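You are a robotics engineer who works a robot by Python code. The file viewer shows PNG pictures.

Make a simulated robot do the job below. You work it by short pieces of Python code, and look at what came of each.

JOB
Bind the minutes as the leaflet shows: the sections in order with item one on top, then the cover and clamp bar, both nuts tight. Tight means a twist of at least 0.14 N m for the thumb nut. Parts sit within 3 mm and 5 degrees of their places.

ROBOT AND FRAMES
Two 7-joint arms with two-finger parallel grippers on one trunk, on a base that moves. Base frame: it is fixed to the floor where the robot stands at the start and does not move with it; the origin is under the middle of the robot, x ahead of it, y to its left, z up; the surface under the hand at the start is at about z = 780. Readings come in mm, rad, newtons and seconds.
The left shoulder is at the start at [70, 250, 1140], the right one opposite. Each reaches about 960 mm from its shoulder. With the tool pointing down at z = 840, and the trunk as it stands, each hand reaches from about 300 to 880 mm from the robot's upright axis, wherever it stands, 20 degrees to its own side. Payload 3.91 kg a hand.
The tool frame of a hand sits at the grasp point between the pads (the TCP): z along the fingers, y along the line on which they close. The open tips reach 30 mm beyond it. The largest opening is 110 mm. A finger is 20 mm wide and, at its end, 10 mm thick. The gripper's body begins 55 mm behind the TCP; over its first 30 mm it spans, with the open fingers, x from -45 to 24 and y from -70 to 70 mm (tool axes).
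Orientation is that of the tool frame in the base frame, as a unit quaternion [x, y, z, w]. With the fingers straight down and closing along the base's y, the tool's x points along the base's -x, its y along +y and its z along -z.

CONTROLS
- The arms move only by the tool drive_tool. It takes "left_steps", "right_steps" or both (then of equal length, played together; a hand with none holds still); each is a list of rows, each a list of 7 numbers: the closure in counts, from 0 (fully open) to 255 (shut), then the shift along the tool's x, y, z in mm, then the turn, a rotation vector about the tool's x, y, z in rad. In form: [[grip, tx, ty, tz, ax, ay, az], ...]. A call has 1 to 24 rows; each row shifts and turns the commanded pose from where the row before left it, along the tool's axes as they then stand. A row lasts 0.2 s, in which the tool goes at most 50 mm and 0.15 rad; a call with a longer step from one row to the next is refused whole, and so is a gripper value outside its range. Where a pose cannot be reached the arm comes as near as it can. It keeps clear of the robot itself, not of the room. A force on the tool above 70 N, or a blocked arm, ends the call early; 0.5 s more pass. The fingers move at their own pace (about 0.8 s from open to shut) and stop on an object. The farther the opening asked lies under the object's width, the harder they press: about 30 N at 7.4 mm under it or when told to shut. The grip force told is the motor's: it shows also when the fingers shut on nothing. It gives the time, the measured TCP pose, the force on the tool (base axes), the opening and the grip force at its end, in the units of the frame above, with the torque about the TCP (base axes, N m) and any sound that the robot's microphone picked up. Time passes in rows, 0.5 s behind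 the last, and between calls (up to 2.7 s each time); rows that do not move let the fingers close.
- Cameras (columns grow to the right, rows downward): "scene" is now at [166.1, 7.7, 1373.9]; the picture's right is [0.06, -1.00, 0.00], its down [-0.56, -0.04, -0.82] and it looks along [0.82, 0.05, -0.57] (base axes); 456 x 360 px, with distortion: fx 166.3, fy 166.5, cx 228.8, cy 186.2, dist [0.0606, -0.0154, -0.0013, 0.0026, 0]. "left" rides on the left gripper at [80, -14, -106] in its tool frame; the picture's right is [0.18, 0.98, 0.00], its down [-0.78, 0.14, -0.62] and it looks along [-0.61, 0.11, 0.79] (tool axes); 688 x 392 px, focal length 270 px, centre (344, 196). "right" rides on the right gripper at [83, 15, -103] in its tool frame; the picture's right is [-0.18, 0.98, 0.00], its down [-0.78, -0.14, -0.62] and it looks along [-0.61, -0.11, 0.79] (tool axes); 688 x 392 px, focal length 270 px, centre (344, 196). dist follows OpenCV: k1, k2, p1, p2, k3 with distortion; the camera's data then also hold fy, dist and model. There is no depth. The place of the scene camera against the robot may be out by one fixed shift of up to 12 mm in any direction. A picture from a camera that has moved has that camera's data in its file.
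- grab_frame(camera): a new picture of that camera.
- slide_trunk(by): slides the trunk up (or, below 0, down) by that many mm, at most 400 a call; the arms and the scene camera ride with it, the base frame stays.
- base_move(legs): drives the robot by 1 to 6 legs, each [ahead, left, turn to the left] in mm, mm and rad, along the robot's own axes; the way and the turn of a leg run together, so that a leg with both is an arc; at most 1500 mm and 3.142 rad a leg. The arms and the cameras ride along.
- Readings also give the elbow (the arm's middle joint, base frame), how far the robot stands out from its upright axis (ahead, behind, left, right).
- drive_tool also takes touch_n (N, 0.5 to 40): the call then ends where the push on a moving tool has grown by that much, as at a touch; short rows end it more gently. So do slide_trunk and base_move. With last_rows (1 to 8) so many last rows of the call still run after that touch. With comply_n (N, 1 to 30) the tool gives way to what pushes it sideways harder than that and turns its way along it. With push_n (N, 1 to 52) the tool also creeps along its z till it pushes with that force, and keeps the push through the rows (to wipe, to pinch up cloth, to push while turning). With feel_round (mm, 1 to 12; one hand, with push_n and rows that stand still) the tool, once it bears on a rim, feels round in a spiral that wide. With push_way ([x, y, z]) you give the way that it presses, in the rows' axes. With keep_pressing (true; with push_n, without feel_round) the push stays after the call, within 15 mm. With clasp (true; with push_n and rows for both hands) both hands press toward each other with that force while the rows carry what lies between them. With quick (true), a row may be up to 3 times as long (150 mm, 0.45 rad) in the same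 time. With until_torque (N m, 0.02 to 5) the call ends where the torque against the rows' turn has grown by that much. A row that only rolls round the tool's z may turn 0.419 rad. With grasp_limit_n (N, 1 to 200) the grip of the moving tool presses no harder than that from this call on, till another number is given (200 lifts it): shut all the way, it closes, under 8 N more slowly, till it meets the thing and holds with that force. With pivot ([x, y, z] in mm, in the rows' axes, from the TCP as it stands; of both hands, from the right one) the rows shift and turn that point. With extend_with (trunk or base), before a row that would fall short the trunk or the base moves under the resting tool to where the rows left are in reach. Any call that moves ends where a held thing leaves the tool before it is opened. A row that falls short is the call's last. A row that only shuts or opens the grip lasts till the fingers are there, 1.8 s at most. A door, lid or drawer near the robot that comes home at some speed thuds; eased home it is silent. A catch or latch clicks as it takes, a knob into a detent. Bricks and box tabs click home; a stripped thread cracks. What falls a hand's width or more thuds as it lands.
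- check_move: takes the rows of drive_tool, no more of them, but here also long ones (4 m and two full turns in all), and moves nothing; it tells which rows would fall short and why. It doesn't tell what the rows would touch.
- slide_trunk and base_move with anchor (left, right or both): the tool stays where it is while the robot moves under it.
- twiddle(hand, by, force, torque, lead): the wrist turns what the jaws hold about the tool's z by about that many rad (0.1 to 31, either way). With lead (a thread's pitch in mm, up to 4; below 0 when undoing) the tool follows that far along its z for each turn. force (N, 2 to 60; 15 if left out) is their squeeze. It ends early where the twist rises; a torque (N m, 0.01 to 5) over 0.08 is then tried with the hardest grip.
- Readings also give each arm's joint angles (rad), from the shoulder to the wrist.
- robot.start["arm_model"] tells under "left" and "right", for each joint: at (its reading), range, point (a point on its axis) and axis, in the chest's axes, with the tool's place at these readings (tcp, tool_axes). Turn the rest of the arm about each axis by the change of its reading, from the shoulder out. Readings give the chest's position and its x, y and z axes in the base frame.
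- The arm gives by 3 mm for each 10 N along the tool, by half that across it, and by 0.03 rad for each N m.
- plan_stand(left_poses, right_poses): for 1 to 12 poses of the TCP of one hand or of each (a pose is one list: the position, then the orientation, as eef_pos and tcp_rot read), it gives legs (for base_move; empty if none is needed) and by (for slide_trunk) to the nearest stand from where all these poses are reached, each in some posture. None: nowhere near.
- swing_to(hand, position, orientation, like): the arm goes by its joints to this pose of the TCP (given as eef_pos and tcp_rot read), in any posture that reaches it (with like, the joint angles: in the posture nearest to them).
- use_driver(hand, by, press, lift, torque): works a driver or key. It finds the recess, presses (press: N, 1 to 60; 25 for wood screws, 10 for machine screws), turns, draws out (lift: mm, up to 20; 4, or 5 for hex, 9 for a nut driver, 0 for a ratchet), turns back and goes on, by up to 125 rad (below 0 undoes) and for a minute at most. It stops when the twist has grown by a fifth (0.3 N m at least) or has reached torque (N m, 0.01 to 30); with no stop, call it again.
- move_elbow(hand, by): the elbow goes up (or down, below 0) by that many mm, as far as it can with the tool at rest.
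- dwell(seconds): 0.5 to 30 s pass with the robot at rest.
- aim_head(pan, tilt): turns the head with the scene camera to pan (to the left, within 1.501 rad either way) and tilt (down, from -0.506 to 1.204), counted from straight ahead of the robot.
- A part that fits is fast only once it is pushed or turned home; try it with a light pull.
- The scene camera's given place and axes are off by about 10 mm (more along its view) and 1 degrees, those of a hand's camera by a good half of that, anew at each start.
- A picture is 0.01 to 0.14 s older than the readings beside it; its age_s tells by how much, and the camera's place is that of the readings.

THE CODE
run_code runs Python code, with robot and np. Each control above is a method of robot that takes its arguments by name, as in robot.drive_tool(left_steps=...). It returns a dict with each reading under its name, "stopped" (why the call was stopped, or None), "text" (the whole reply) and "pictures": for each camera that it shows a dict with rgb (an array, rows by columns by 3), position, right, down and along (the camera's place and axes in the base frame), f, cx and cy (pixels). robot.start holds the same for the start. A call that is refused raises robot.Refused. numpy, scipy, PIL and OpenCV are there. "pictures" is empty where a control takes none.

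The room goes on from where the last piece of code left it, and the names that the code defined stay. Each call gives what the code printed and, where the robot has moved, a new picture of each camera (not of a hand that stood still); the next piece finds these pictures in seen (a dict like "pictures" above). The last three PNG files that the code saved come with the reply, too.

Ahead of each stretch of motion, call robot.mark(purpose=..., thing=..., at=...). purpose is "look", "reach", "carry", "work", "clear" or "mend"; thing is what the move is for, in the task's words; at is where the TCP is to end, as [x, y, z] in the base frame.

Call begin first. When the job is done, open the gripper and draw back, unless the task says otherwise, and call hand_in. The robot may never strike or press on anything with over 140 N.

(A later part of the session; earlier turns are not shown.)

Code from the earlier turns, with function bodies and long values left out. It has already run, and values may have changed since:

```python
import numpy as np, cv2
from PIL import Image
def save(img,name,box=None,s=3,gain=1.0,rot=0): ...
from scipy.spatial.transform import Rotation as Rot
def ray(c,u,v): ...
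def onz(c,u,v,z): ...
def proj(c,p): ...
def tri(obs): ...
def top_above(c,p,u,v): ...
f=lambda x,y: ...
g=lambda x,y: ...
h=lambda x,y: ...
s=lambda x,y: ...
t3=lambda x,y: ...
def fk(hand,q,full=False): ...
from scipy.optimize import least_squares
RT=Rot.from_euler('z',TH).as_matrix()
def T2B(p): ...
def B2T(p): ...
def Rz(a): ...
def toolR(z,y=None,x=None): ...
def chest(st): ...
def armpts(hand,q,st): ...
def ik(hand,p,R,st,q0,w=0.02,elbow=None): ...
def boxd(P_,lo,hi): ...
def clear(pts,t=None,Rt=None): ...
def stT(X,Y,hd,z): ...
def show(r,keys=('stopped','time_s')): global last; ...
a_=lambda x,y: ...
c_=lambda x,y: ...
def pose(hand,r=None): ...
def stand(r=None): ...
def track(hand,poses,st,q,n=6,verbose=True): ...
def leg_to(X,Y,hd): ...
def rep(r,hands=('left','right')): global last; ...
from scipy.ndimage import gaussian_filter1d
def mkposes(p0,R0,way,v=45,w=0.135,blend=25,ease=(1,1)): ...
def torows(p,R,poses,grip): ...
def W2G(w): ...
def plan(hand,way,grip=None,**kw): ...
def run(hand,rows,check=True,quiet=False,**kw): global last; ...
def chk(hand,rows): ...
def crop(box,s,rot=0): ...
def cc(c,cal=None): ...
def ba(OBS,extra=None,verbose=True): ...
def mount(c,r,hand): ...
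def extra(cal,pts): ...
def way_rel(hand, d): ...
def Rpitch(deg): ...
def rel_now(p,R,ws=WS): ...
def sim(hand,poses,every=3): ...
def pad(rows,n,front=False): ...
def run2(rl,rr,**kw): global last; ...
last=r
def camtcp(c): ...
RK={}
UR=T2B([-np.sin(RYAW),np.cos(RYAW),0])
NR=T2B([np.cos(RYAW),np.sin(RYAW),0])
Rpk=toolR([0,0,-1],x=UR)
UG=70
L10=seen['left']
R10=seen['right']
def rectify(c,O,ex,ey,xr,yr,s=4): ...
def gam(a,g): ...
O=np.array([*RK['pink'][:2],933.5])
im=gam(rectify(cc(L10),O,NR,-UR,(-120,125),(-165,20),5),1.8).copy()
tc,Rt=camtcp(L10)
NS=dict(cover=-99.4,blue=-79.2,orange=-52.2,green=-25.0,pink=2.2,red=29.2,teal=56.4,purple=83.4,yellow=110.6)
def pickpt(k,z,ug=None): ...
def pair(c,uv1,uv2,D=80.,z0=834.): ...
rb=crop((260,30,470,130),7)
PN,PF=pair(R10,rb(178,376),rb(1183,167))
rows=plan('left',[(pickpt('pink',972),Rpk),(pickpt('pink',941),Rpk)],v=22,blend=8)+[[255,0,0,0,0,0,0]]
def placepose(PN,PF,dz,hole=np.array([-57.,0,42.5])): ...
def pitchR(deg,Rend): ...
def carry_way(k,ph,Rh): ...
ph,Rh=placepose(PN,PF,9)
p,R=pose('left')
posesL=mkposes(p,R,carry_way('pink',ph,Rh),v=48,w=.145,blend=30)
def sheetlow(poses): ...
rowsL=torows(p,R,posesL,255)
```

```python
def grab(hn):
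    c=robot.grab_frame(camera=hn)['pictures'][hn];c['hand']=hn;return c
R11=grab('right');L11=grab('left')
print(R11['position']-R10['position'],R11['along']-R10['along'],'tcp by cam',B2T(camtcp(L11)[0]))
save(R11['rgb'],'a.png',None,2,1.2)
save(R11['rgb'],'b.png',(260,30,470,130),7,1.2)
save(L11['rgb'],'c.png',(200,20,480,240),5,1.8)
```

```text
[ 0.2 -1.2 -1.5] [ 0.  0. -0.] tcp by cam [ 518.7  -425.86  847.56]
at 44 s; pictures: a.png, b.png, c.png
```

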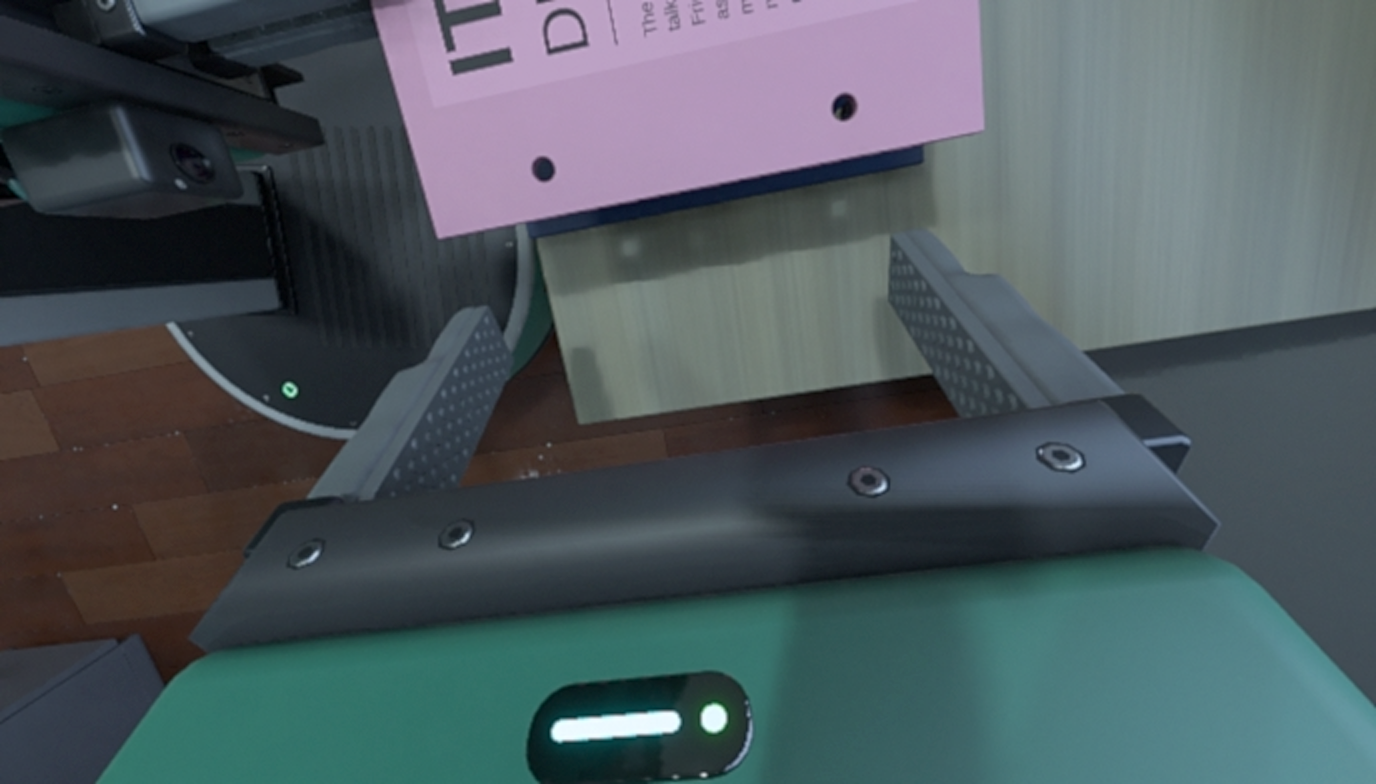

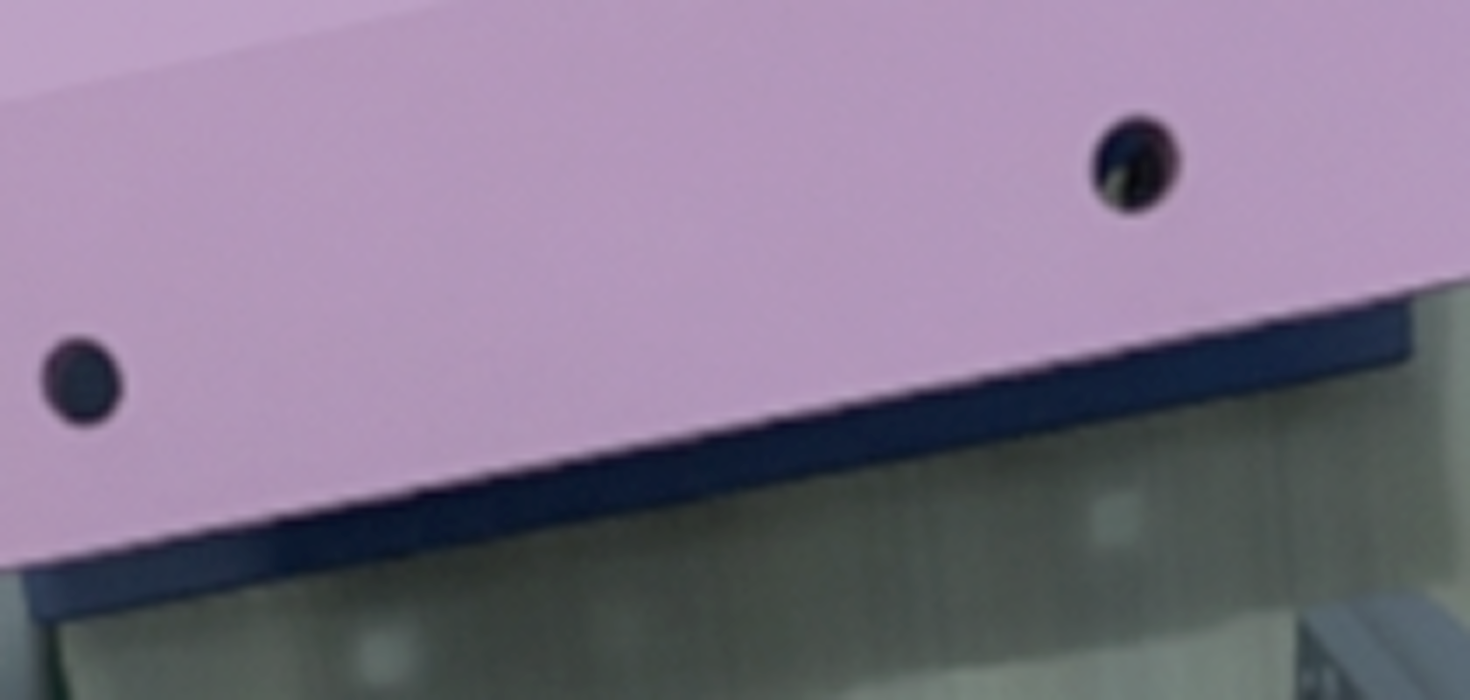

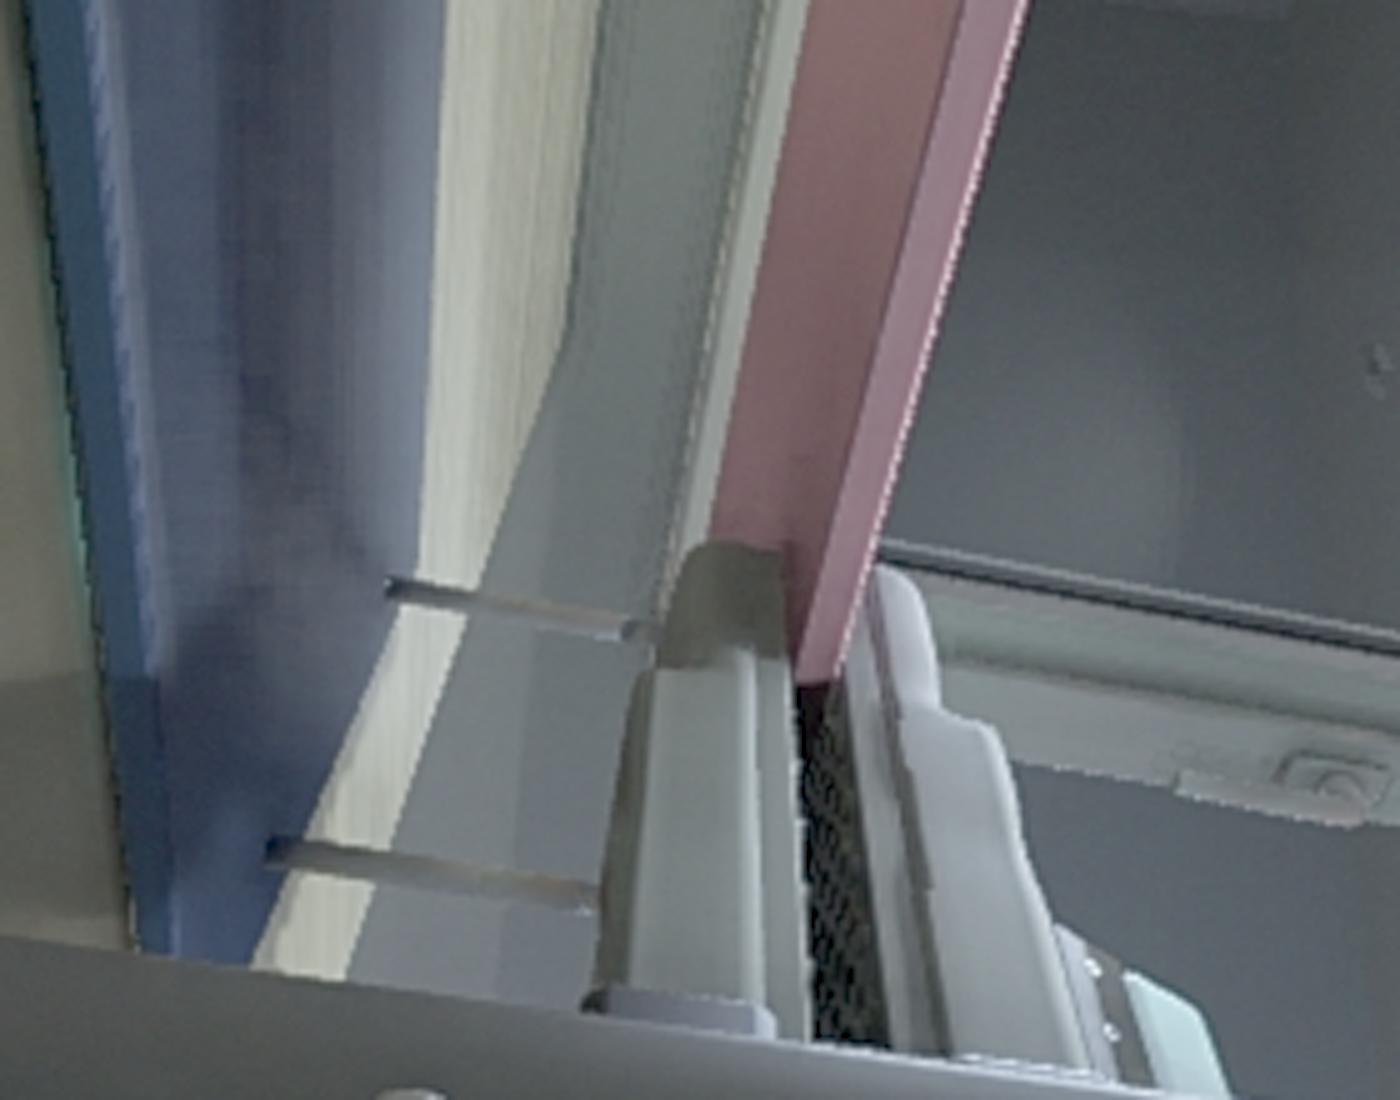

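```python
EX=T2B([1,0,0]);EY=T2B([0,1,0])
def circle(c,P0,rad,search=6,s=10,pol=None):
    """centre of a round edge of given radius (mm) on the level plane through P0; returns pixel, score, debug tile"""
    c=cc(c);h=search+rad+3
    im=rectify(c,np.array(P0,float),EX,-EY,(-h,h),(-h,h),s).astype(np.float32)
    n=int((rad+2)*s);yy,xx=np.mgrid[-n:n+1,-n:n+1];rr=np.hypot(xx,yy)/s
    g=cv2.GaussianBlur(np.sqrt(im+4),(0,0),.25*s)
    gx=cv2.Sobel(g,cv2.CV_32F,1,0);gy=cv2.Sobel(g,cv2.CV_32F,0,1)
    Jxx=(gx*gx).sum(2);Jyy=(gy*gy).sum(2);Jxy=(gx*gy).sum(2);mag=np.sqrt(Jxx+Jyy)+1e-6
    sat=1/(mag**2)*np.tanh(mag/np.percentile(mag,96))
    W=np.exp(-((rr-rad)/.3)**2/2);cx=xx/(rr*s+1e-6);cy=yy/(rr*s+1e-6)
    f2=lambda a,k:cv2.filter2D((a*sat).astype(np.float32),-1,k.astype(np.float32))
    sc=(f2(Jxx,W*cx*cx)+f2(Jyy,W*cy*cy)+2*f2(Jxy,W*cx*cy))/W.sum()
    m=int((rad+3)*s);sub=sc[m:-m,m:-m];j,i=np.unravel_index(sub.argmax(),sub.shape);i+=m;j+=m
    P_=np.array(P0)+EX*(i/s-h)-EY*(j/s-h)
    t=gam(im,1.5).copy();cv2.circle(t,(int(i),int(j)),int(rad*s),(255,0,0),1)
    return proj(c,P_),float(sub.max()),cv2.resize(t,(400,400))
def holes(c,zt,rad=3.25,guess=None):
    G=guess or (PN,PF);o=[circle(c,[g_[0],g_[1],zt],rad) for g_ in G]
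    a,b_=pair(c,o[0][0],o[1][0]);return a,b_,o
def tips(c):
    o=[circle(c,g_,1.9,search=5) for g_ in (PN,PF)]
    a,b_=pair(c,o[0][0],o[1][0]);return a,b_,o
tn,tf,o1=tips(R10);print('tips',B2T(tn),B2T(tf),[round(x[1],2) for x in o1])
for rad in (3.0,3.15,3.3,3.45):
    hn_,hf_,o2=holes(R11,849,rad);print(rad,'holes',B2T(hn_),B2T(hf_),[round(x[1],2) for x in o2])
hn_,hf_,o2=holes(R11,849,3.25)
Image.fromarray(np.hstack([x[2] for x in o1+o2])).save('a.png')
print('corners',B2T(onz(cc(R11),*rb(40,623),782)),B2T(onz(cc(R11),*rb(1411,358),782)))
r2c=crop((0,0,688,392),2)
print('sheet corners',B2T(onz(cc(R11),*r2c(440,239),hn_[2])),B2T(onz(cc(R11),*r2c(984,129),hn_[2])))
p,R=pose('left');print('holes in tool',R.T@(hn_-p),R.T@(hf_-p));p,R=camtcp(L11);print(R.T@(hn_-p),R.T@(hf_-p))
```

```text
tips [ 561.12 -480.9   838.6 ] [ 641.12 -480.67  838.6 ] [0.68, 0.89]
3.0 holes [ 555.9  -481.94  845.55] [ 635.9  -481.91  845.55] [0.94, 0.89]
3.15 holes [ 555.96 -482.    845.55] [ 635.96 -481.86  845.55] [0.92, 0.86]
3.3 holes [ 555.9  -482.05  845.55] [ 635.9  -481.91  845.55] [0.87, 0.79]
3.45 holes [ 555.96 -482.    845.55] [ 635.96 -481.86  845.55] [0.79, 0.69]
corners [ 526.36 -493.53  782.  ] [ 676.34 -493.25  782.  ]
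sheet corners [ 522.29 -494.36  845.55] [ 669.48 -493.41  845.55]
holes in tool [-55.31  -1.07  38.23] [-55.47  -0.35 118.23]
[-56.34  -1.63  36.97] [-56.64  -0.9  116.96]
at 44 s; pictures: a.png
```

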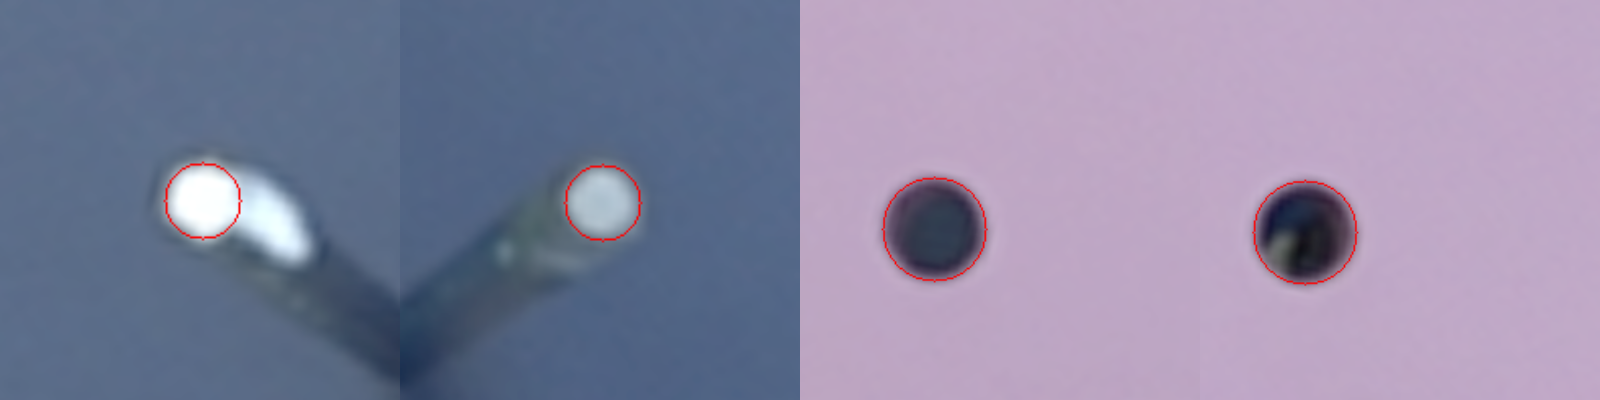

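```python
from scipy.ndimage import map_coordinates
def edgepts(c,A,B,half=3.5,n=24):
    """pixels on the strongest straight edge near the 3D segment A-B"""
    k=cc(c);A=np.array(A,float);B=np.array(B,float);d=(B-A)/np.linalg.norm(B-A);nn=np.cross([0,0,1],d)
    ts=np.arange(-half,half+.01,.1);im=np.sqrt(c['rgb'].astype(float)+4);out=[];S_=[];off=[]
    for s_ in np.linspace(0,1,n):
        P_=A+(B-A)*s_;prof=0
        for e in (-1,0,1):
            uv=proj(k,P_+d*e+ts[:,None]*nn)
            prof=prof+np.stack([map_coordinates(im[...,ch],[uv[:,1],uv[:,0]],order=1) for ch in range(3)],1)
        g=np.linalg.norm(gaussian_filter1d(prof,4,axis=0,order=1,mode='nearest'),axis=1)
        i=g.argmax();lo=max(0,i-7);w=np.maximum(g[lo:i+8]-g[i]*.5,0);t=(w*ts[lo:i+8]).sum()/w.sum()
        S_.append(s_);off.append(t)
    S_=np.array(S_);off=np.array(off)
    fit=least_squares(lambda x:x[0]+x[1]*S_-off,[np.median(off),0],loss='cauchy',f_scale=.15).x
    rms=np.median(np.abs(fit[0]+fit[1]*S_-off))
    return proj(k,np.array([A+nn*fit[0],B+nn*(fit[0]+fit[1])])),rms
def lines(c):
    segs=[(T2B([526,-570,780]),T2B([526,-503,780])),(T2B([532,-576,780]),T2B([650,-576,780])),(BE[0],BE[1])]
    return [edgepts(c,*s_) for s_ in segs],[780,780,BE[0][2]]
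BE=[T2B([535,-494.3,781]),T2B([668,-493.8,781])]
def register(ref,cur,verbose=True):
    (l0,zs),(l1,_)=lines(ref),lines(cur);k0=cc(ref)
    L0=[[onz(k0,*uv,z) for uv in l[0]] for l,z in zip(l0,zs)]
    def mod(x):
        c=dict(cur);Q=Rz(x[3]);c['position']=cur['position']+x[:3]
        for k in ('right','down','along'): c[k]=Q@cur[k]
        return c
    def res(x):
        k=cc(mod(x));e=[]
        for (a,b_),l,z in zip(L0,l1,zs):
            nn=np.cross([0,0,1],(b_-a)/np.linalg.norm(b_-a))
            e+=[(onz(k,*uv,z)-a)@nn/.1 for uv in l[0]]
        return e+list(x[:3]/1.2)+[x[3]/.003]
    s=least_squares(res,np.zeros(4))
    if verbose: print('reg',B2T(s.x[:3]),round(s.x[3],4),'res',np.round(np.array(res(s.x)[:6])*.1,2),'rms',[round(l[1],2) for l in l0+l1])
    return mod(s.x)
def measure(ref,cur,rad=3.1,zt=846,tipsP=None):
    tn,tf=tipsP
    c=register(ref,cur);a,b_,o=holes(c,zt,rad,(tn,tf))
    d=(tn+tf)/2-(a+b_)/2;yaw=np.arctan2(*(tf-tn)[1::-1])-np.arctan2(*(b_-a)[1::-1])
    print('holes',B2T(a),B2T(b_),'score',[round(x[1],2) for x in o],'shift',B2T(d),'yaw deg %.2f'%np.degrees(yaw))
    Image.fromarray(np.hstack([x[2] for x in o])).save('a.png')
    return a,b_,d,yaw
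TP=(tn,tf)
a,b_,d,yaw=measure(R10,R11,tipsP=TP)
def corrected(a,b_,d,yaw,dz=0):
    p,R=pose('left');m=(a+b_)/2;Q=Rz(yaw)
    return m+Q@(p-m)+[d[0],d[1],dz],Q@R
p1,R1=corrected(a,b_,d,yaw)
r=run('left',plan('left',[(p1,R1)],v=6))
R12=grab('right');a,b_,d,yaw=measure(R10,R12,tipsP=TP)
```

```text
reg [-0.75 -1.19 -0.49] 0.0001 res [ 0.02 -0.03 -0.12  0.1   0.1  -0.08] rms [np.float64(0.03), np.float64(0.04), np.float64(0.05), np.float64(0.08), np.float64(0.04), np.float64(0.06)]
holes [ 555.25 -483.29  845.43] [ 635.25 -483.16  845.43] score [0.93, 0.87] shift [ 5.87  2.44 -6.83] yaw deg 0.07
t 45.7 stopped None stand [  65. -410.] -10.3 1202.2
left pT [ 524.88 -420.77  845.9 ] xT [-0.006, 1.0, 0.005] zT [1.0, 0.006, -0.005] F [-0.81  0.02 -0.6 ] M [-0.03  0.05  0.  ] w 3.8 gf 29.4
   q [ 0.72  0.43 -1.8   1.98 -0.9  -1.91  0.15] elbow [441. -79. 918.] {'leaf': 308, 'rack': 101, 'table': 34, 'back': 561, 'lwall': 748}
["left joints allow a turn about the tool's z of: [3.142, -3.142]"]
reg [-0.68 -1.17 -0.42] -0.0002 res [ 0.02 -0.03 -0.09  0.08  0.07 -0.05] rms [np.float64(0.03), np.float64(0.04), np.float64(0.05), np.float64(0.07), np.float64(0.04), np.float64(0.08)]
holes [ 562.83 -478.82  845.62] [ 642.83 -478.68  845.62] score [0.72, 0.73] shift [-1.71 -2.03 -7.02] yaw deg 0.07
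at 46 s; pictures: scene, left, a.png
```

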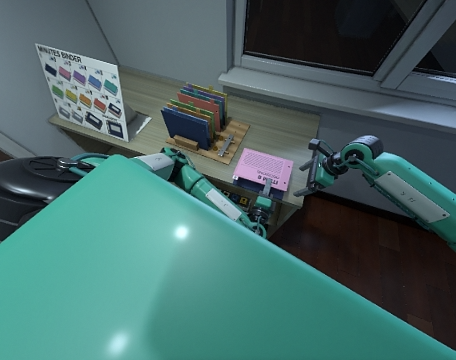

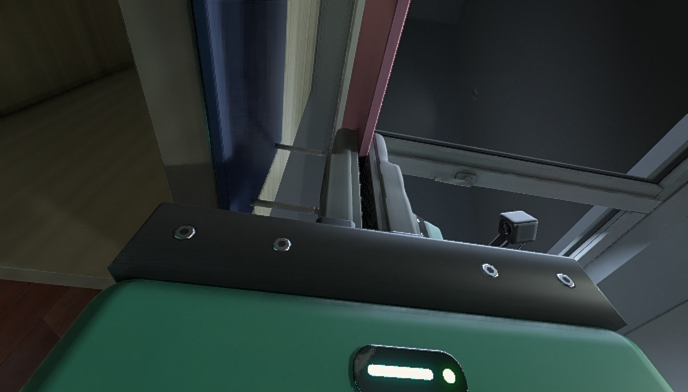

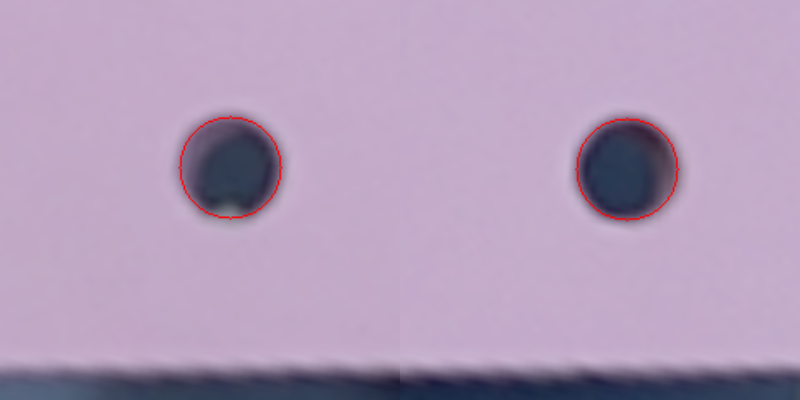

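```python
p1,R1=corrected(a,b_,d,0)
r=run('left',plan('left',[(p1,R1)],v=6))
R13=grab('right');a,b_,d,yaw=measure(R10,R13,tipsP=TP)
print(B2T(camtcp(grab('left'))[0]))
```

```text
t 46.2 stopped None stand [  65. -410.] -10.3 1202.4
left pT [ 523.04 -423.56  847.1 ] xT [-0.007, 1.0, 0.004] zT [1.0, 0.007, -0.006] F [-0.25 -0.53 -1.2 ] M [-0.07  0.03  0.02] w 3.8 gf 29.7
   q [ 0.69  0.43 -1.78  1.98 -0.93 -1.89  0.14] elbow [435. -72. 916.] {'leaf': 308, 'rack': 109, 'table': 36, 'back': 569, 'lwall': 747}
["left joints allow a turn about the tool's z of: [3.142, -3.142]"]
reg [-0.48 -1.22 -0.48] -0.0004 res [-0.01  0.01 -0.09  0.08  0.09 -0.07] rms [np.float64(0.03), np.float64(0.04), np.float64(0.05), np.float64(0.05), np.float64(0.03), np.float64(0.08)]
holes [ 561.67 -480.58  845.43] [ 641.67 -480.34  845.43] score [0.72, 0.83] shift [-0.55 -0.32 -6.83] yaw deg -0.00
[ 524.25 -423.2   847.75]
at 46 s; pictures: scene, a.png
```

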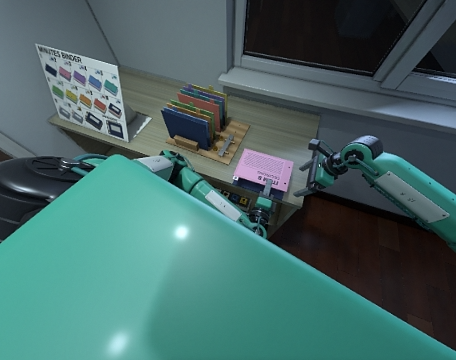

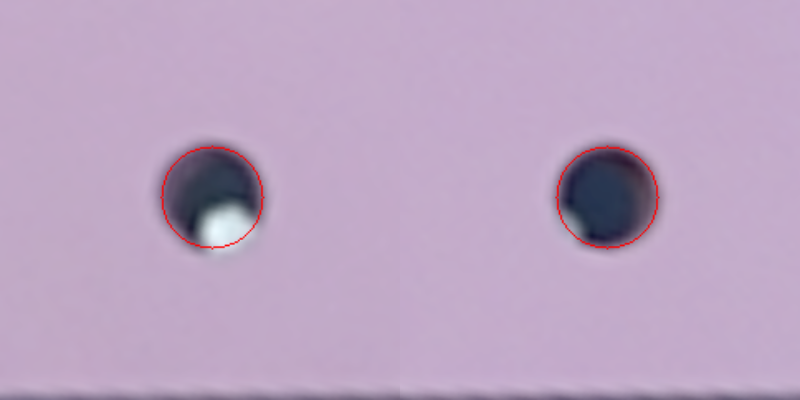

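```python
def descend(d,yaw,a,b_,zend,touch=3):
    p,R=pose('left');p1,R1=corrected(a,b_,d,yaw,-1.0)
    ps=[(p1,R1)];z=p1[2]
    for st_ in [2.5,3,3]+[5]*20:
        z=max(zend,z-st_);ps.append((np.array([p1[0],p1[1],z]),R1))
        if z<=zend: break
    return run('left',torows(p,R,ps,255),touch_n=touch)
robot.mark(purpose='work',thing='pink section (item eight)',at=[*pose('left')[0][:2].round().tolist(),800])
r=descend(d,0,a,b_,800.5)
R14=grab('right');save(R14['rgb'],'a.png',(200,0,520,160),4,1.2)
```

```text
t 48.2 stopped stopped in row 7 (left hand): the force on the tool changed by as much as was asked; the commanded pose now lies on the row's line, as far along as the tool got stand [  65. -410.] -10.3 1202.2
left pT [ 524.45 -424.63  831.5 ] xT [-0.006, 1.0, 0.003] zT [1.0, 0.006, -0.003] F [ 0.69  0.17 -1.7 ] M [-0.04  0.07  0.01] w 3.8 gf 29.9
   q [ 0.53  0.44 -1.61  1.93 -1.04 -1.75  0.09] elbow [387. -64. 882.] {'leaf': 309, 'rack': 156, 'table': 31, 'back': 595, 'lwall': 735}
["left joints allow a turn about the tool's z of: [3.316, -3.142]", "stopped in row 7 (left hand): the force on the tool changed by as much as was asked; the commanded pose now lies on the row's line, as far along as the tool got"]
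at 48 s; pictures: scene, left, a.png
```

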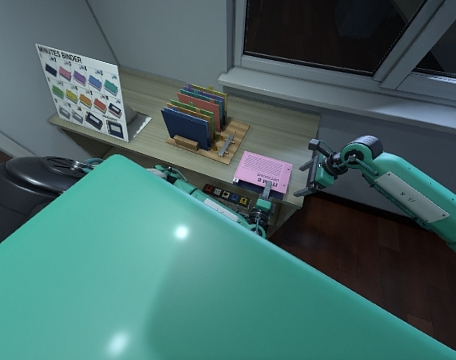

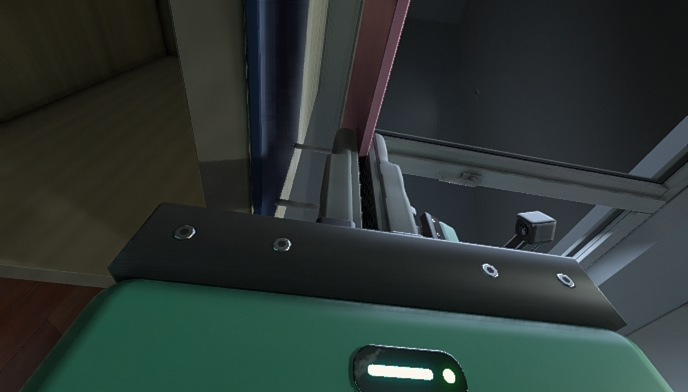

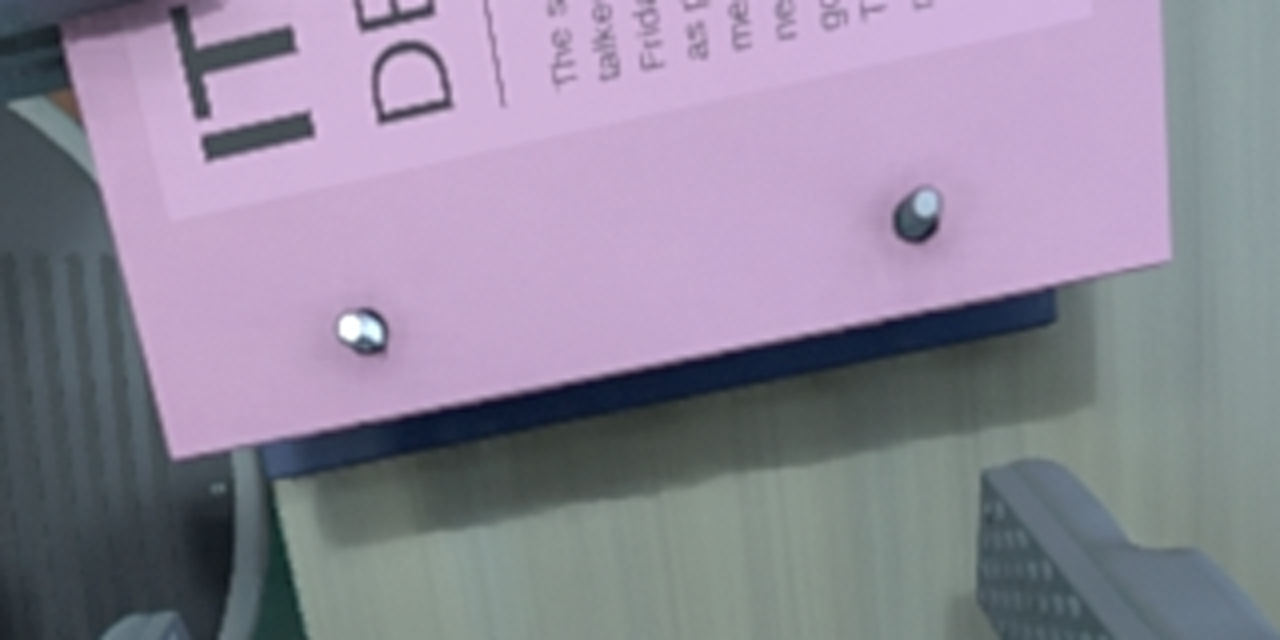

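```python
p,R=pose('left')
r=run('left',plan('left',[(np.array([p[0],p[1],800.5]),R)],v=5,ease=(0,0)),touch_n=8)
R15=grab('right');save(R15['rgb'],'a.png',(200,0,520,160),4,1.2)
L15=grab('left');save(L15['rgb'],'b.png',(260,60,440,230),6,1.8)
```

```text
t 50.1 stopped None stand [  65. -410.] -10.3 1202.2
left pT [ 522.55 -423.71  800.5 ] xT [-0.005, 1.0, 0.002] zT [1.0, 0.005, -0.002] F [ 0.85 -0.42 -0.5 ] M [-0.06  0.08  0.01] w 3.8 gf 30.4
   q [ 0.5   0.43 -1.62  1.85 -1.06 -1.73  0.15] elbow [377. -64. 875.] {'leaf': 313, 'rack': 166, 'table': 33, 'back': 597, 'lwall': 737}
["left joints allow a turn about the tool's z of: [3.316, -2.967]"]
at 50 s; pictures: scene, left, a.png, b.png
```

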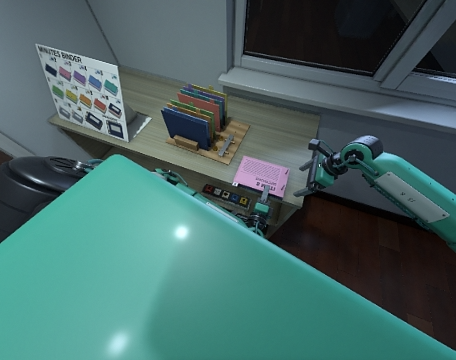

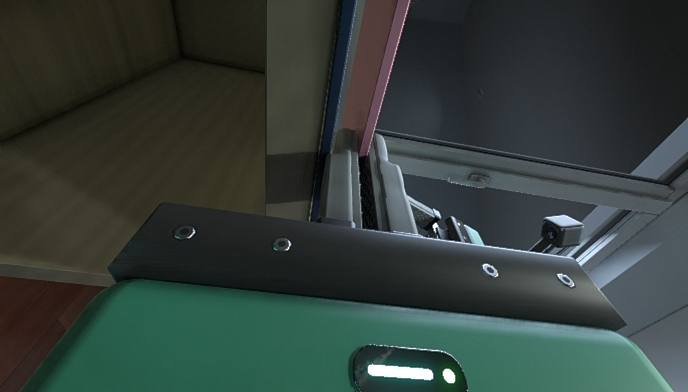

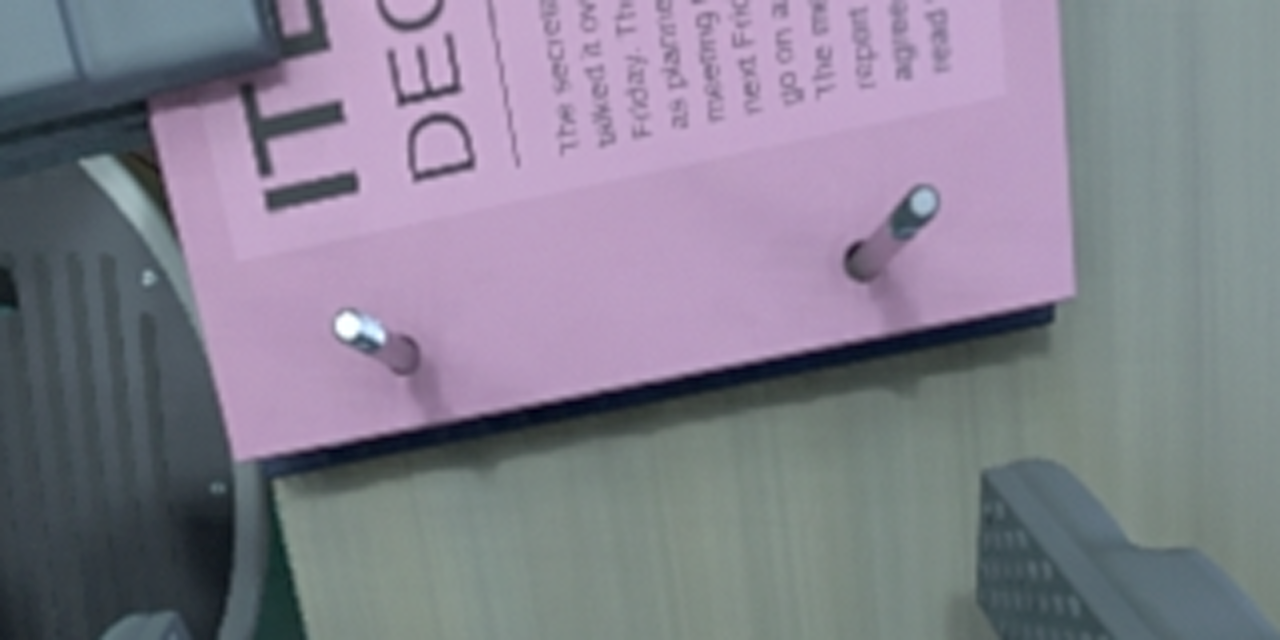

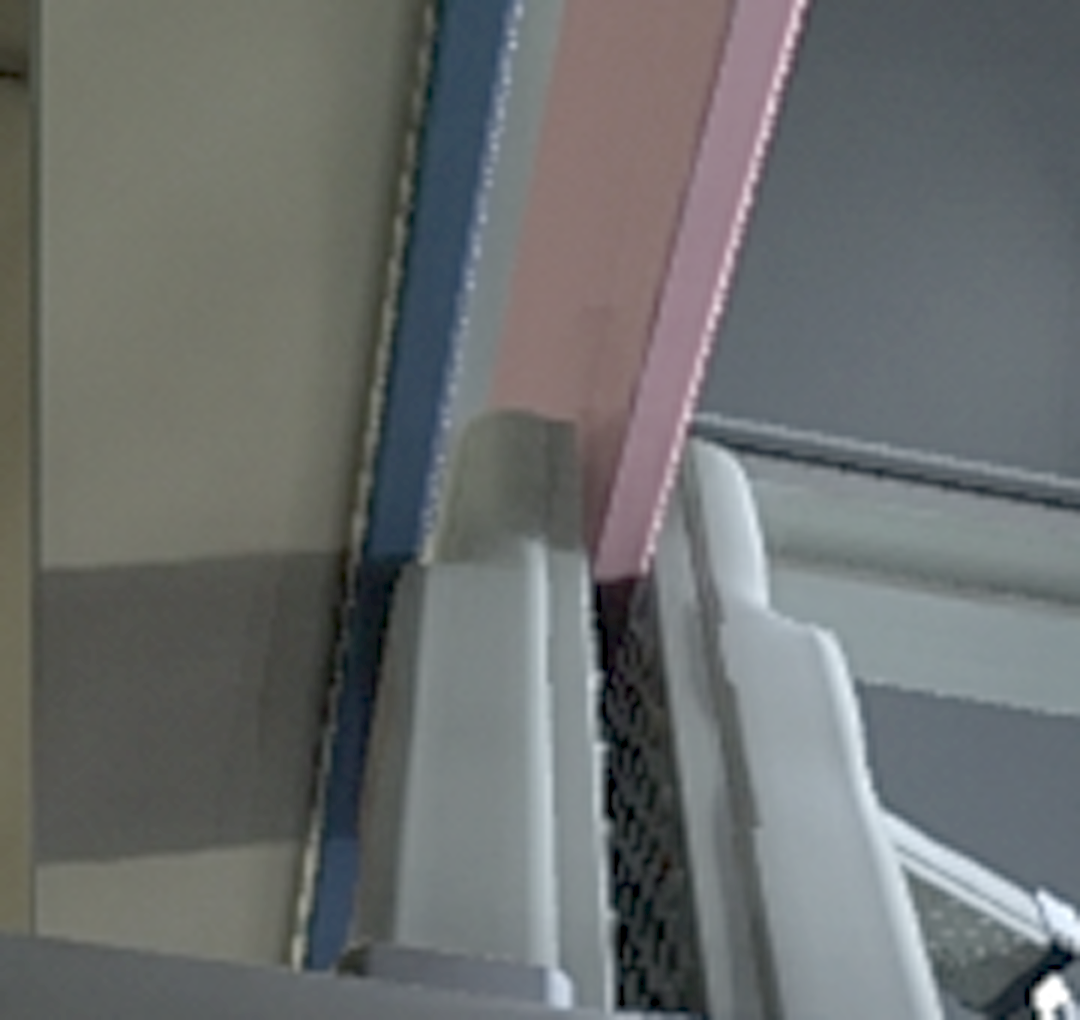

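```python
robot.mark(purpose='clear',thing='pink section (item eight)',at=(pose('left')[0]-EX*45).round().tolist())
g8=W2G(8)
r=run('left',[[g8,0,0,0,0,0,0]]+[[g8,0,0,-s_,0,0,0] for s_ in (8,12,12,12)])
R16=grab('right');save(R16['rgb'],'a.png',(200,0,520,160),4,1.2)
L16=grab('left');save(L16['rgb'],'b.png',(280,0,440,170),6,1.8)
```

```text
t 51.6 stopped None stand [  65. -410.] -10.3 1202.7
left pT [ 478.92 -423.51  800.3 ] xT [-0.005, 1.0, 0.004] zT [1.0, 0.005, -0.004] F [ 0.7  -0.94  0.4 ] M [-0.04  0.05 -0.02] w 7.4 gf 0.1
   q [ 0.38  0.42 -1.59  1.9  -1.18 -1.74  0.09] elbow [339. -60. 854.] {'leaf': 325, 'rack': 203, 'table': 77, 'back': 640, 'lwall': 733}
["left joints allow a turn about the tool's z of: [3.142, -2.967]"]
at 52 s; pictures: scene, left, a.png, b.png
```

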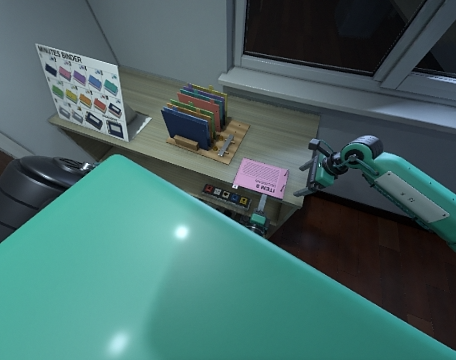

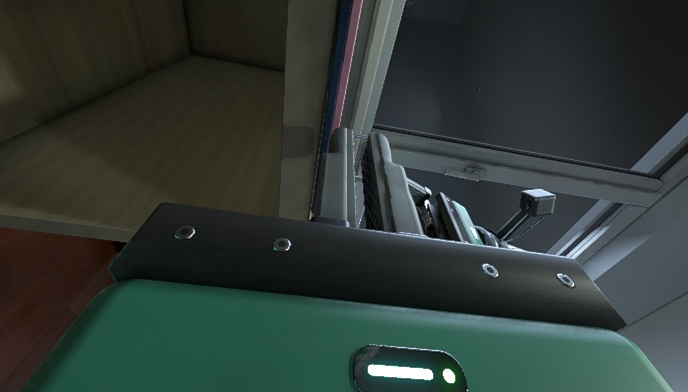

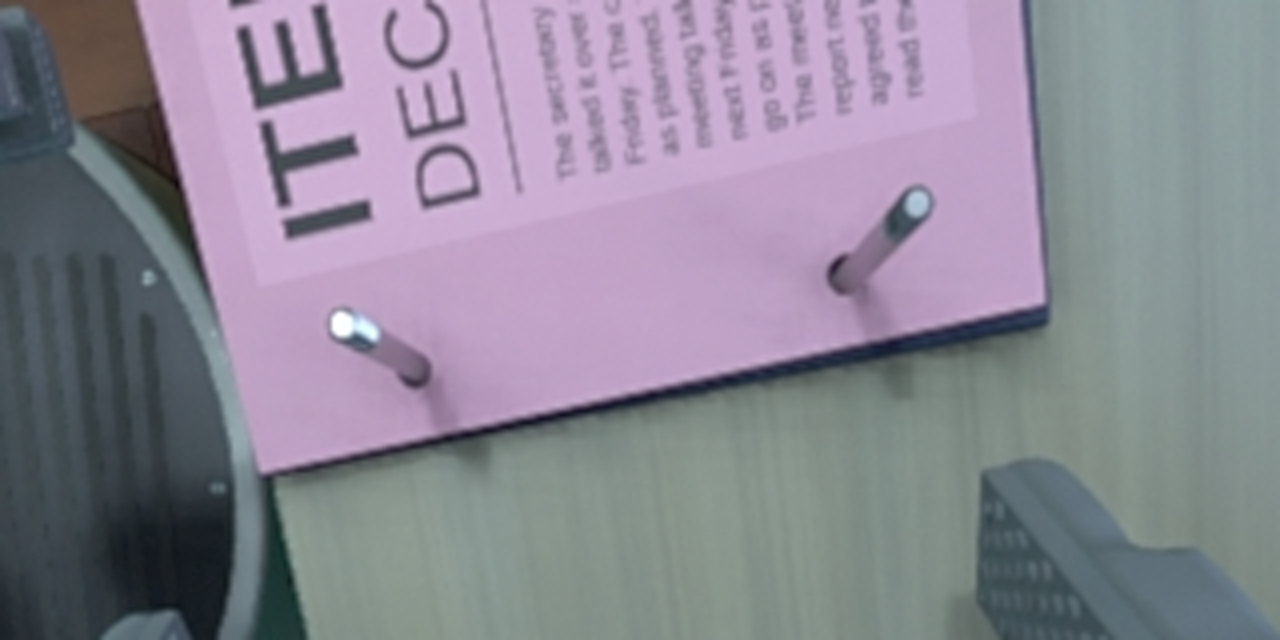

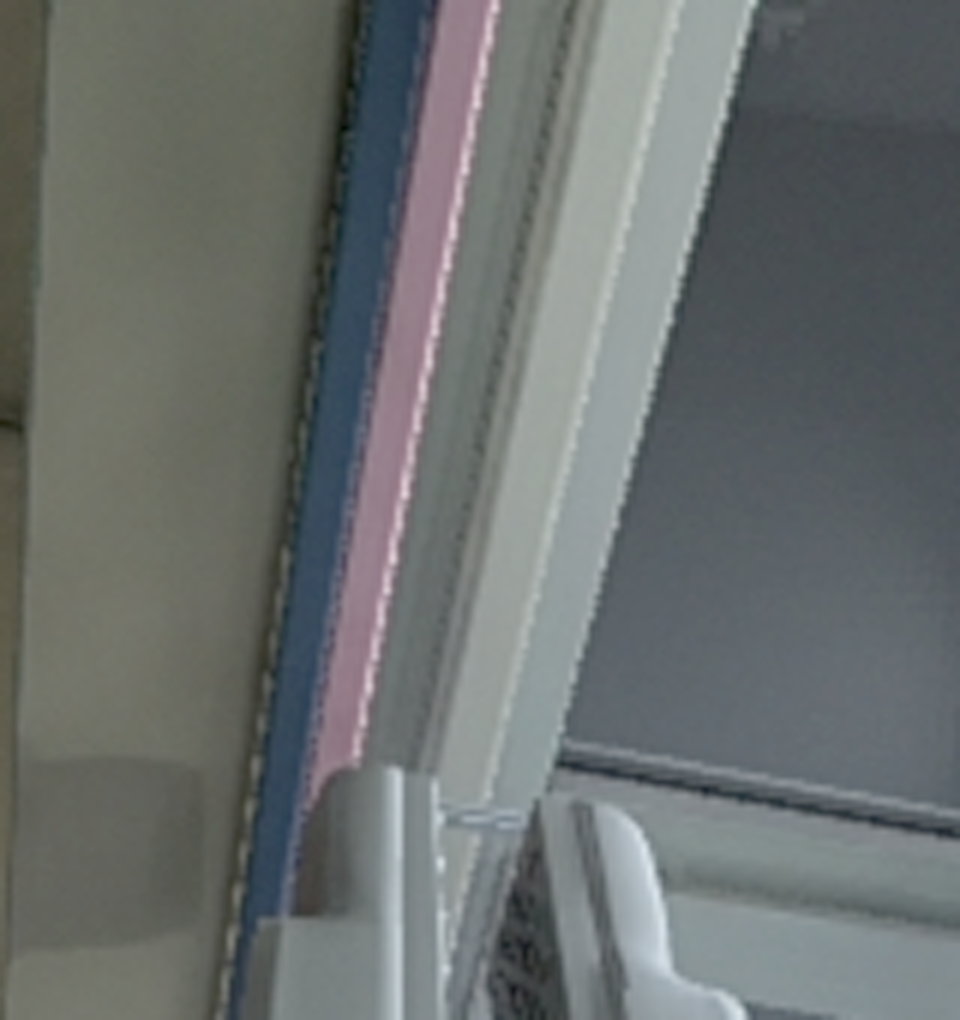

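```python
CMD={}
def setcmd(hn): CMD[hn]=pose(hn)
def apply_rows(p,R,rows):
    for w in rows: p=p+R@np.array(w[1:4]);R=R@Rot.from_rotvec(w[4:7]).as_matrix()
    return p,R
def go(hn,poses,grip,quiet=False,**kw):
    """play poses from the tracked commanded pose"""
    p,R=CMD[hn];rows=torows(p,R,poses,grip)
    r=run(hn,rows,quiet=True,**kw)
    if r['stopped']: setcmd(hn)
    else: CMD[hn]=apply_rows(p,R,rows)
    if not quiet: brief(hn,r)
    return r
def brief(hn,r):
    p,R=pose(hn,r);pc,Rc=CMD[hn];q=np.array(r[hn+'_joint angles']);cl=clear(armpts(hn,q,stand(r))[2],p,R)
    print('t',r['time_s'],hn,B2T(p).round(1),'err',B2T(p-pc).round(1),(B2T(Rot.from_matrix(R@Rc.T).as_rotvec())*1000).round(),'F',B2T(r[hn+'_force']).round(1),'M',B2T(r[hn+'_ft_torque']),'w',r[hn+'_grip_width'],r[hn+'_finger_force'],'elb',B2T(r[hn+'_elbow']).round(),'rack',cl['rack'],'tbl',cl['table'],'| stop:',r['stopped'])
    ex=[l for l in r['text'].split('\n') if not any(l.startswith(k) for k in ('left_','right_','time_s','trunk travel','robot x','stands out','chest','head pan','left joints allow','right joints allow','stopped'))]
    if ex: print('   ',ex)
setcmd('left');setcmd('right')
ZP=943.
def return_poses(k,p,R,ug=None):
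    pp_=pickpt(k,990,ug);x0=B2T(pp_)[0]
    way=[(p+T2B([4,12,70]),pitchR(82,R)),(T2B([(x0+480)/2-25,-300,985]),pitchR(42,R)),(pp_+T2B([-8,-45,22]),pitchR(4,R)),(pp_,Rpk)]
    return mkposes(p,R,way,v=48,w=.145,blend=36)
poses=return_poses('purple',*CMD['left']);print(len(poses));sim('left',poses,2)
chk('left',torows(*CMD['left'],poses,W2G(14)))
```

```text
15
   1 [ 487. -409.  867.] e0 [ 0.42  0.46 -1.52  2.14 -0.99 -1.77 -0.1 ] [360. -45. 869.]
   3 [ 545. -366.  917.] e0 [ 0.52  0.58 -1.27  2.34 -0.48 -1.76 -0.24] [391.  -6. 908.]
   5 [ 606. -322.  962.] e0 [ 0.64  0.68 -0.96  2.35  0.12 -1.77 -0.37] [422.  23. 953.]
   7 [ 670. -266.  990.] e0 [ 0.73  0.77 -0.73  2.18  0.58 -1.75 -0.55] [436.  50. 992.]
   9 [ 735. -202.  998.] e0 [ 0.81  0.81 -0.64  1.9   0.85 -1.75 -0.77] [ 447.   62. 1021.]
   11 [ 799. -137. 1007.] e0 [ 0.96  0.78 -0.63  1.53  0.98 -1.83 -1.04] [ 476.   48. 1051.]
   13 [840. -73. 998.] e0 [ 1.08  0.75 -0.67  1.18  1.   -1.88 -1.27] [ 498.   34. 1077.]
   14 [843. -56. 990.] e0 [ 1.09  0.75 -0.68  1.13  1.   -1.88 -1.32] [ 498.   35. 1079.]
  worst {'leaf': 223, 'rack': 77, 'table': 77, 'back': 157, 'lwall': 613}
15 rows: every row is in reach
at 52 s; pictures: scene
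```

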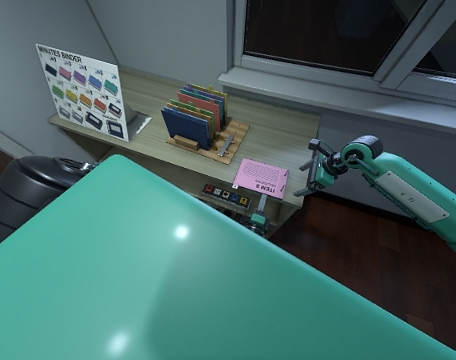

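```python
robot.mark(purpose='reach',thing='purple section (item seven)',at=pickpt('purple',ZP).round().tolist())
r=go('left',poses,W2G(14))
def rackview(k,name='b.png'):
    c=grab('left');tc,_=camtcp(c);Ok=np.array([*(O+NR*NS[k])[:2],938.])
    im=gam(rectify(cc(c),Ok,NR,-UR,(-60,60),(-150,10),5),1.8).copy()
    cv2.line(im,(300,0),(300,800),(255,0,0),1);cv2.line(im,(0,750),(600,750),(255,0,0),1)
    x=int(((tc-Ok)@NR+60)*5);y=int((-(tc-Ok)@UR+150)*5);cv2.drawMarker(im,(x,y),(255,255,0),cv2.MARKER_CROSS,16,1)
    Image.fromarray(im).save(name);return c
def newtips():
    global PN,PF,REF,TP,BE
    REF=grab('right');o=[circle(REF,g_,1.9,search=5) for g_ in (PN,PF)]
    a,b_=pair(REF,o[0][0],o[1][0]);print('tips',B2T(a),B2T(b_),[round(x[1],2) for x in o])
    Image.fromarray(np.hstack([x[2] for x in o])).save('c.png')
    PN,PF=a,b_;TP=(a,b_);dx=(b_-a)/80;dy=np.cross([0,0,1],dx)
    BE=[np.array([*(a-dx*25-dy*13.2)[:2],781]),np.array([*(b_+dx*25-dy*13.2)[:2],781])]
rackview('purple');newtips()
```

```text
t 55.0 left [837.6 -53.9 988.4] err [-5.3  2.4 -1.6] [-7.  1. -1.] F [-0.3  0.2 -0.3] M [0.03 0.01 0.  ] w 13.6 0.2 elb [ 490.   42. 1084.] rack 76 tbl 239 | stop: None
tips [ 562.47 -480.67  838.4 ] [ 642.47 -479.83  838.4 ] [0.59, 0.61]
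at 55 s; pictures: scene, left, b.png, c.png
```

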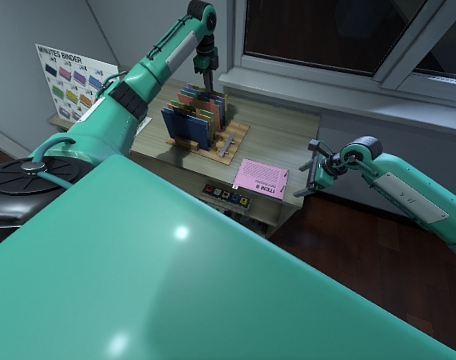

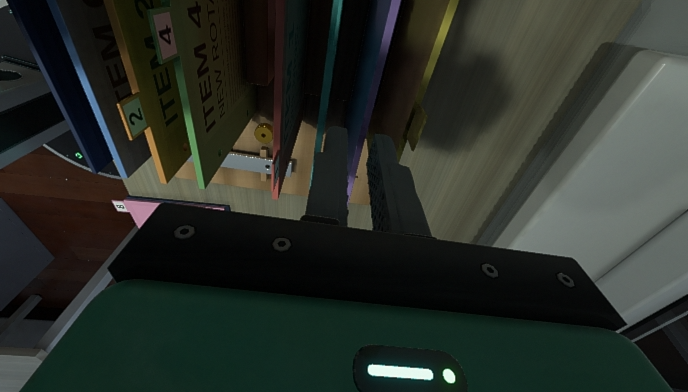

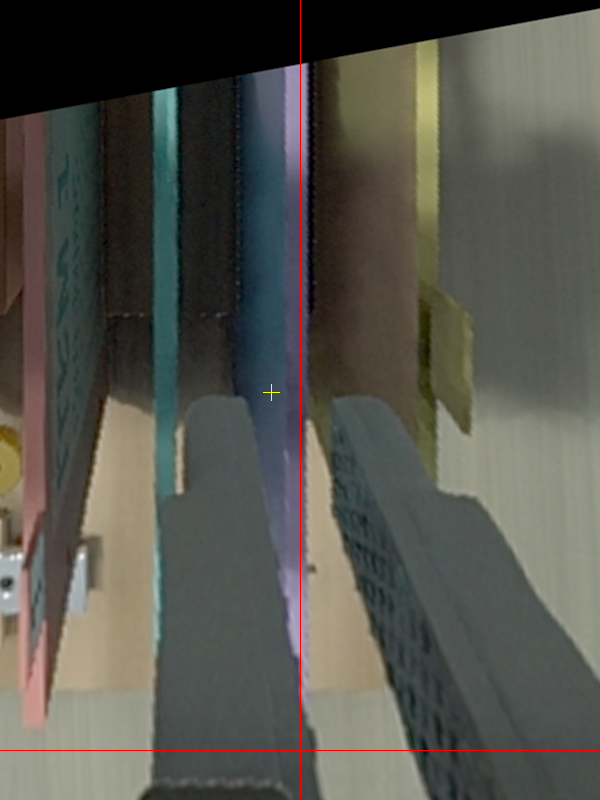

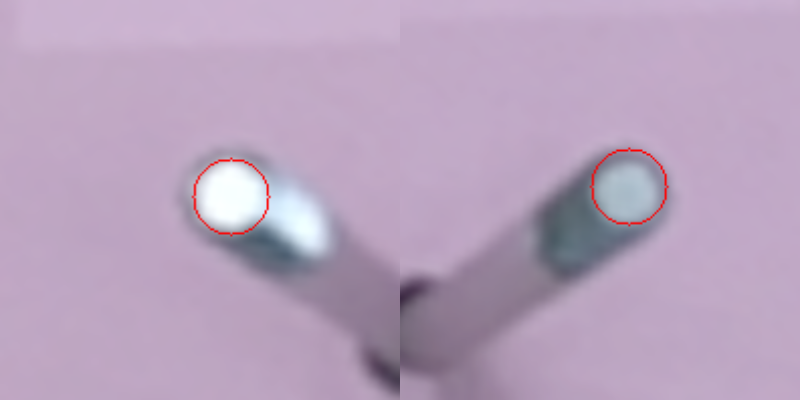

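```python
p,R=CMD['left']
r=go('left',mkposes(p,R,[(p+T2B([2.6,0,-14]),R)],v=8),W2G(14))
print(B2T(pickpt('purple',976)),B2T(camtcp(grab('left'))[0]))
```

```text
t 55.9 left [842.7 -54.2 975. ] err [-2.8  2.1 -1. ] [-7.  1. -1.] F [-0.1  0.3  0. ] M [ 0.   -0.03  0.03] w 13.6 0.0 elb [ 492.   40. 1083.] rack 63 tbl 234 | stop: None
[842.92 -56.28 976.  ] [842.43 -53.4  975.4 ]
at 56 s; pictures: scene, left
```

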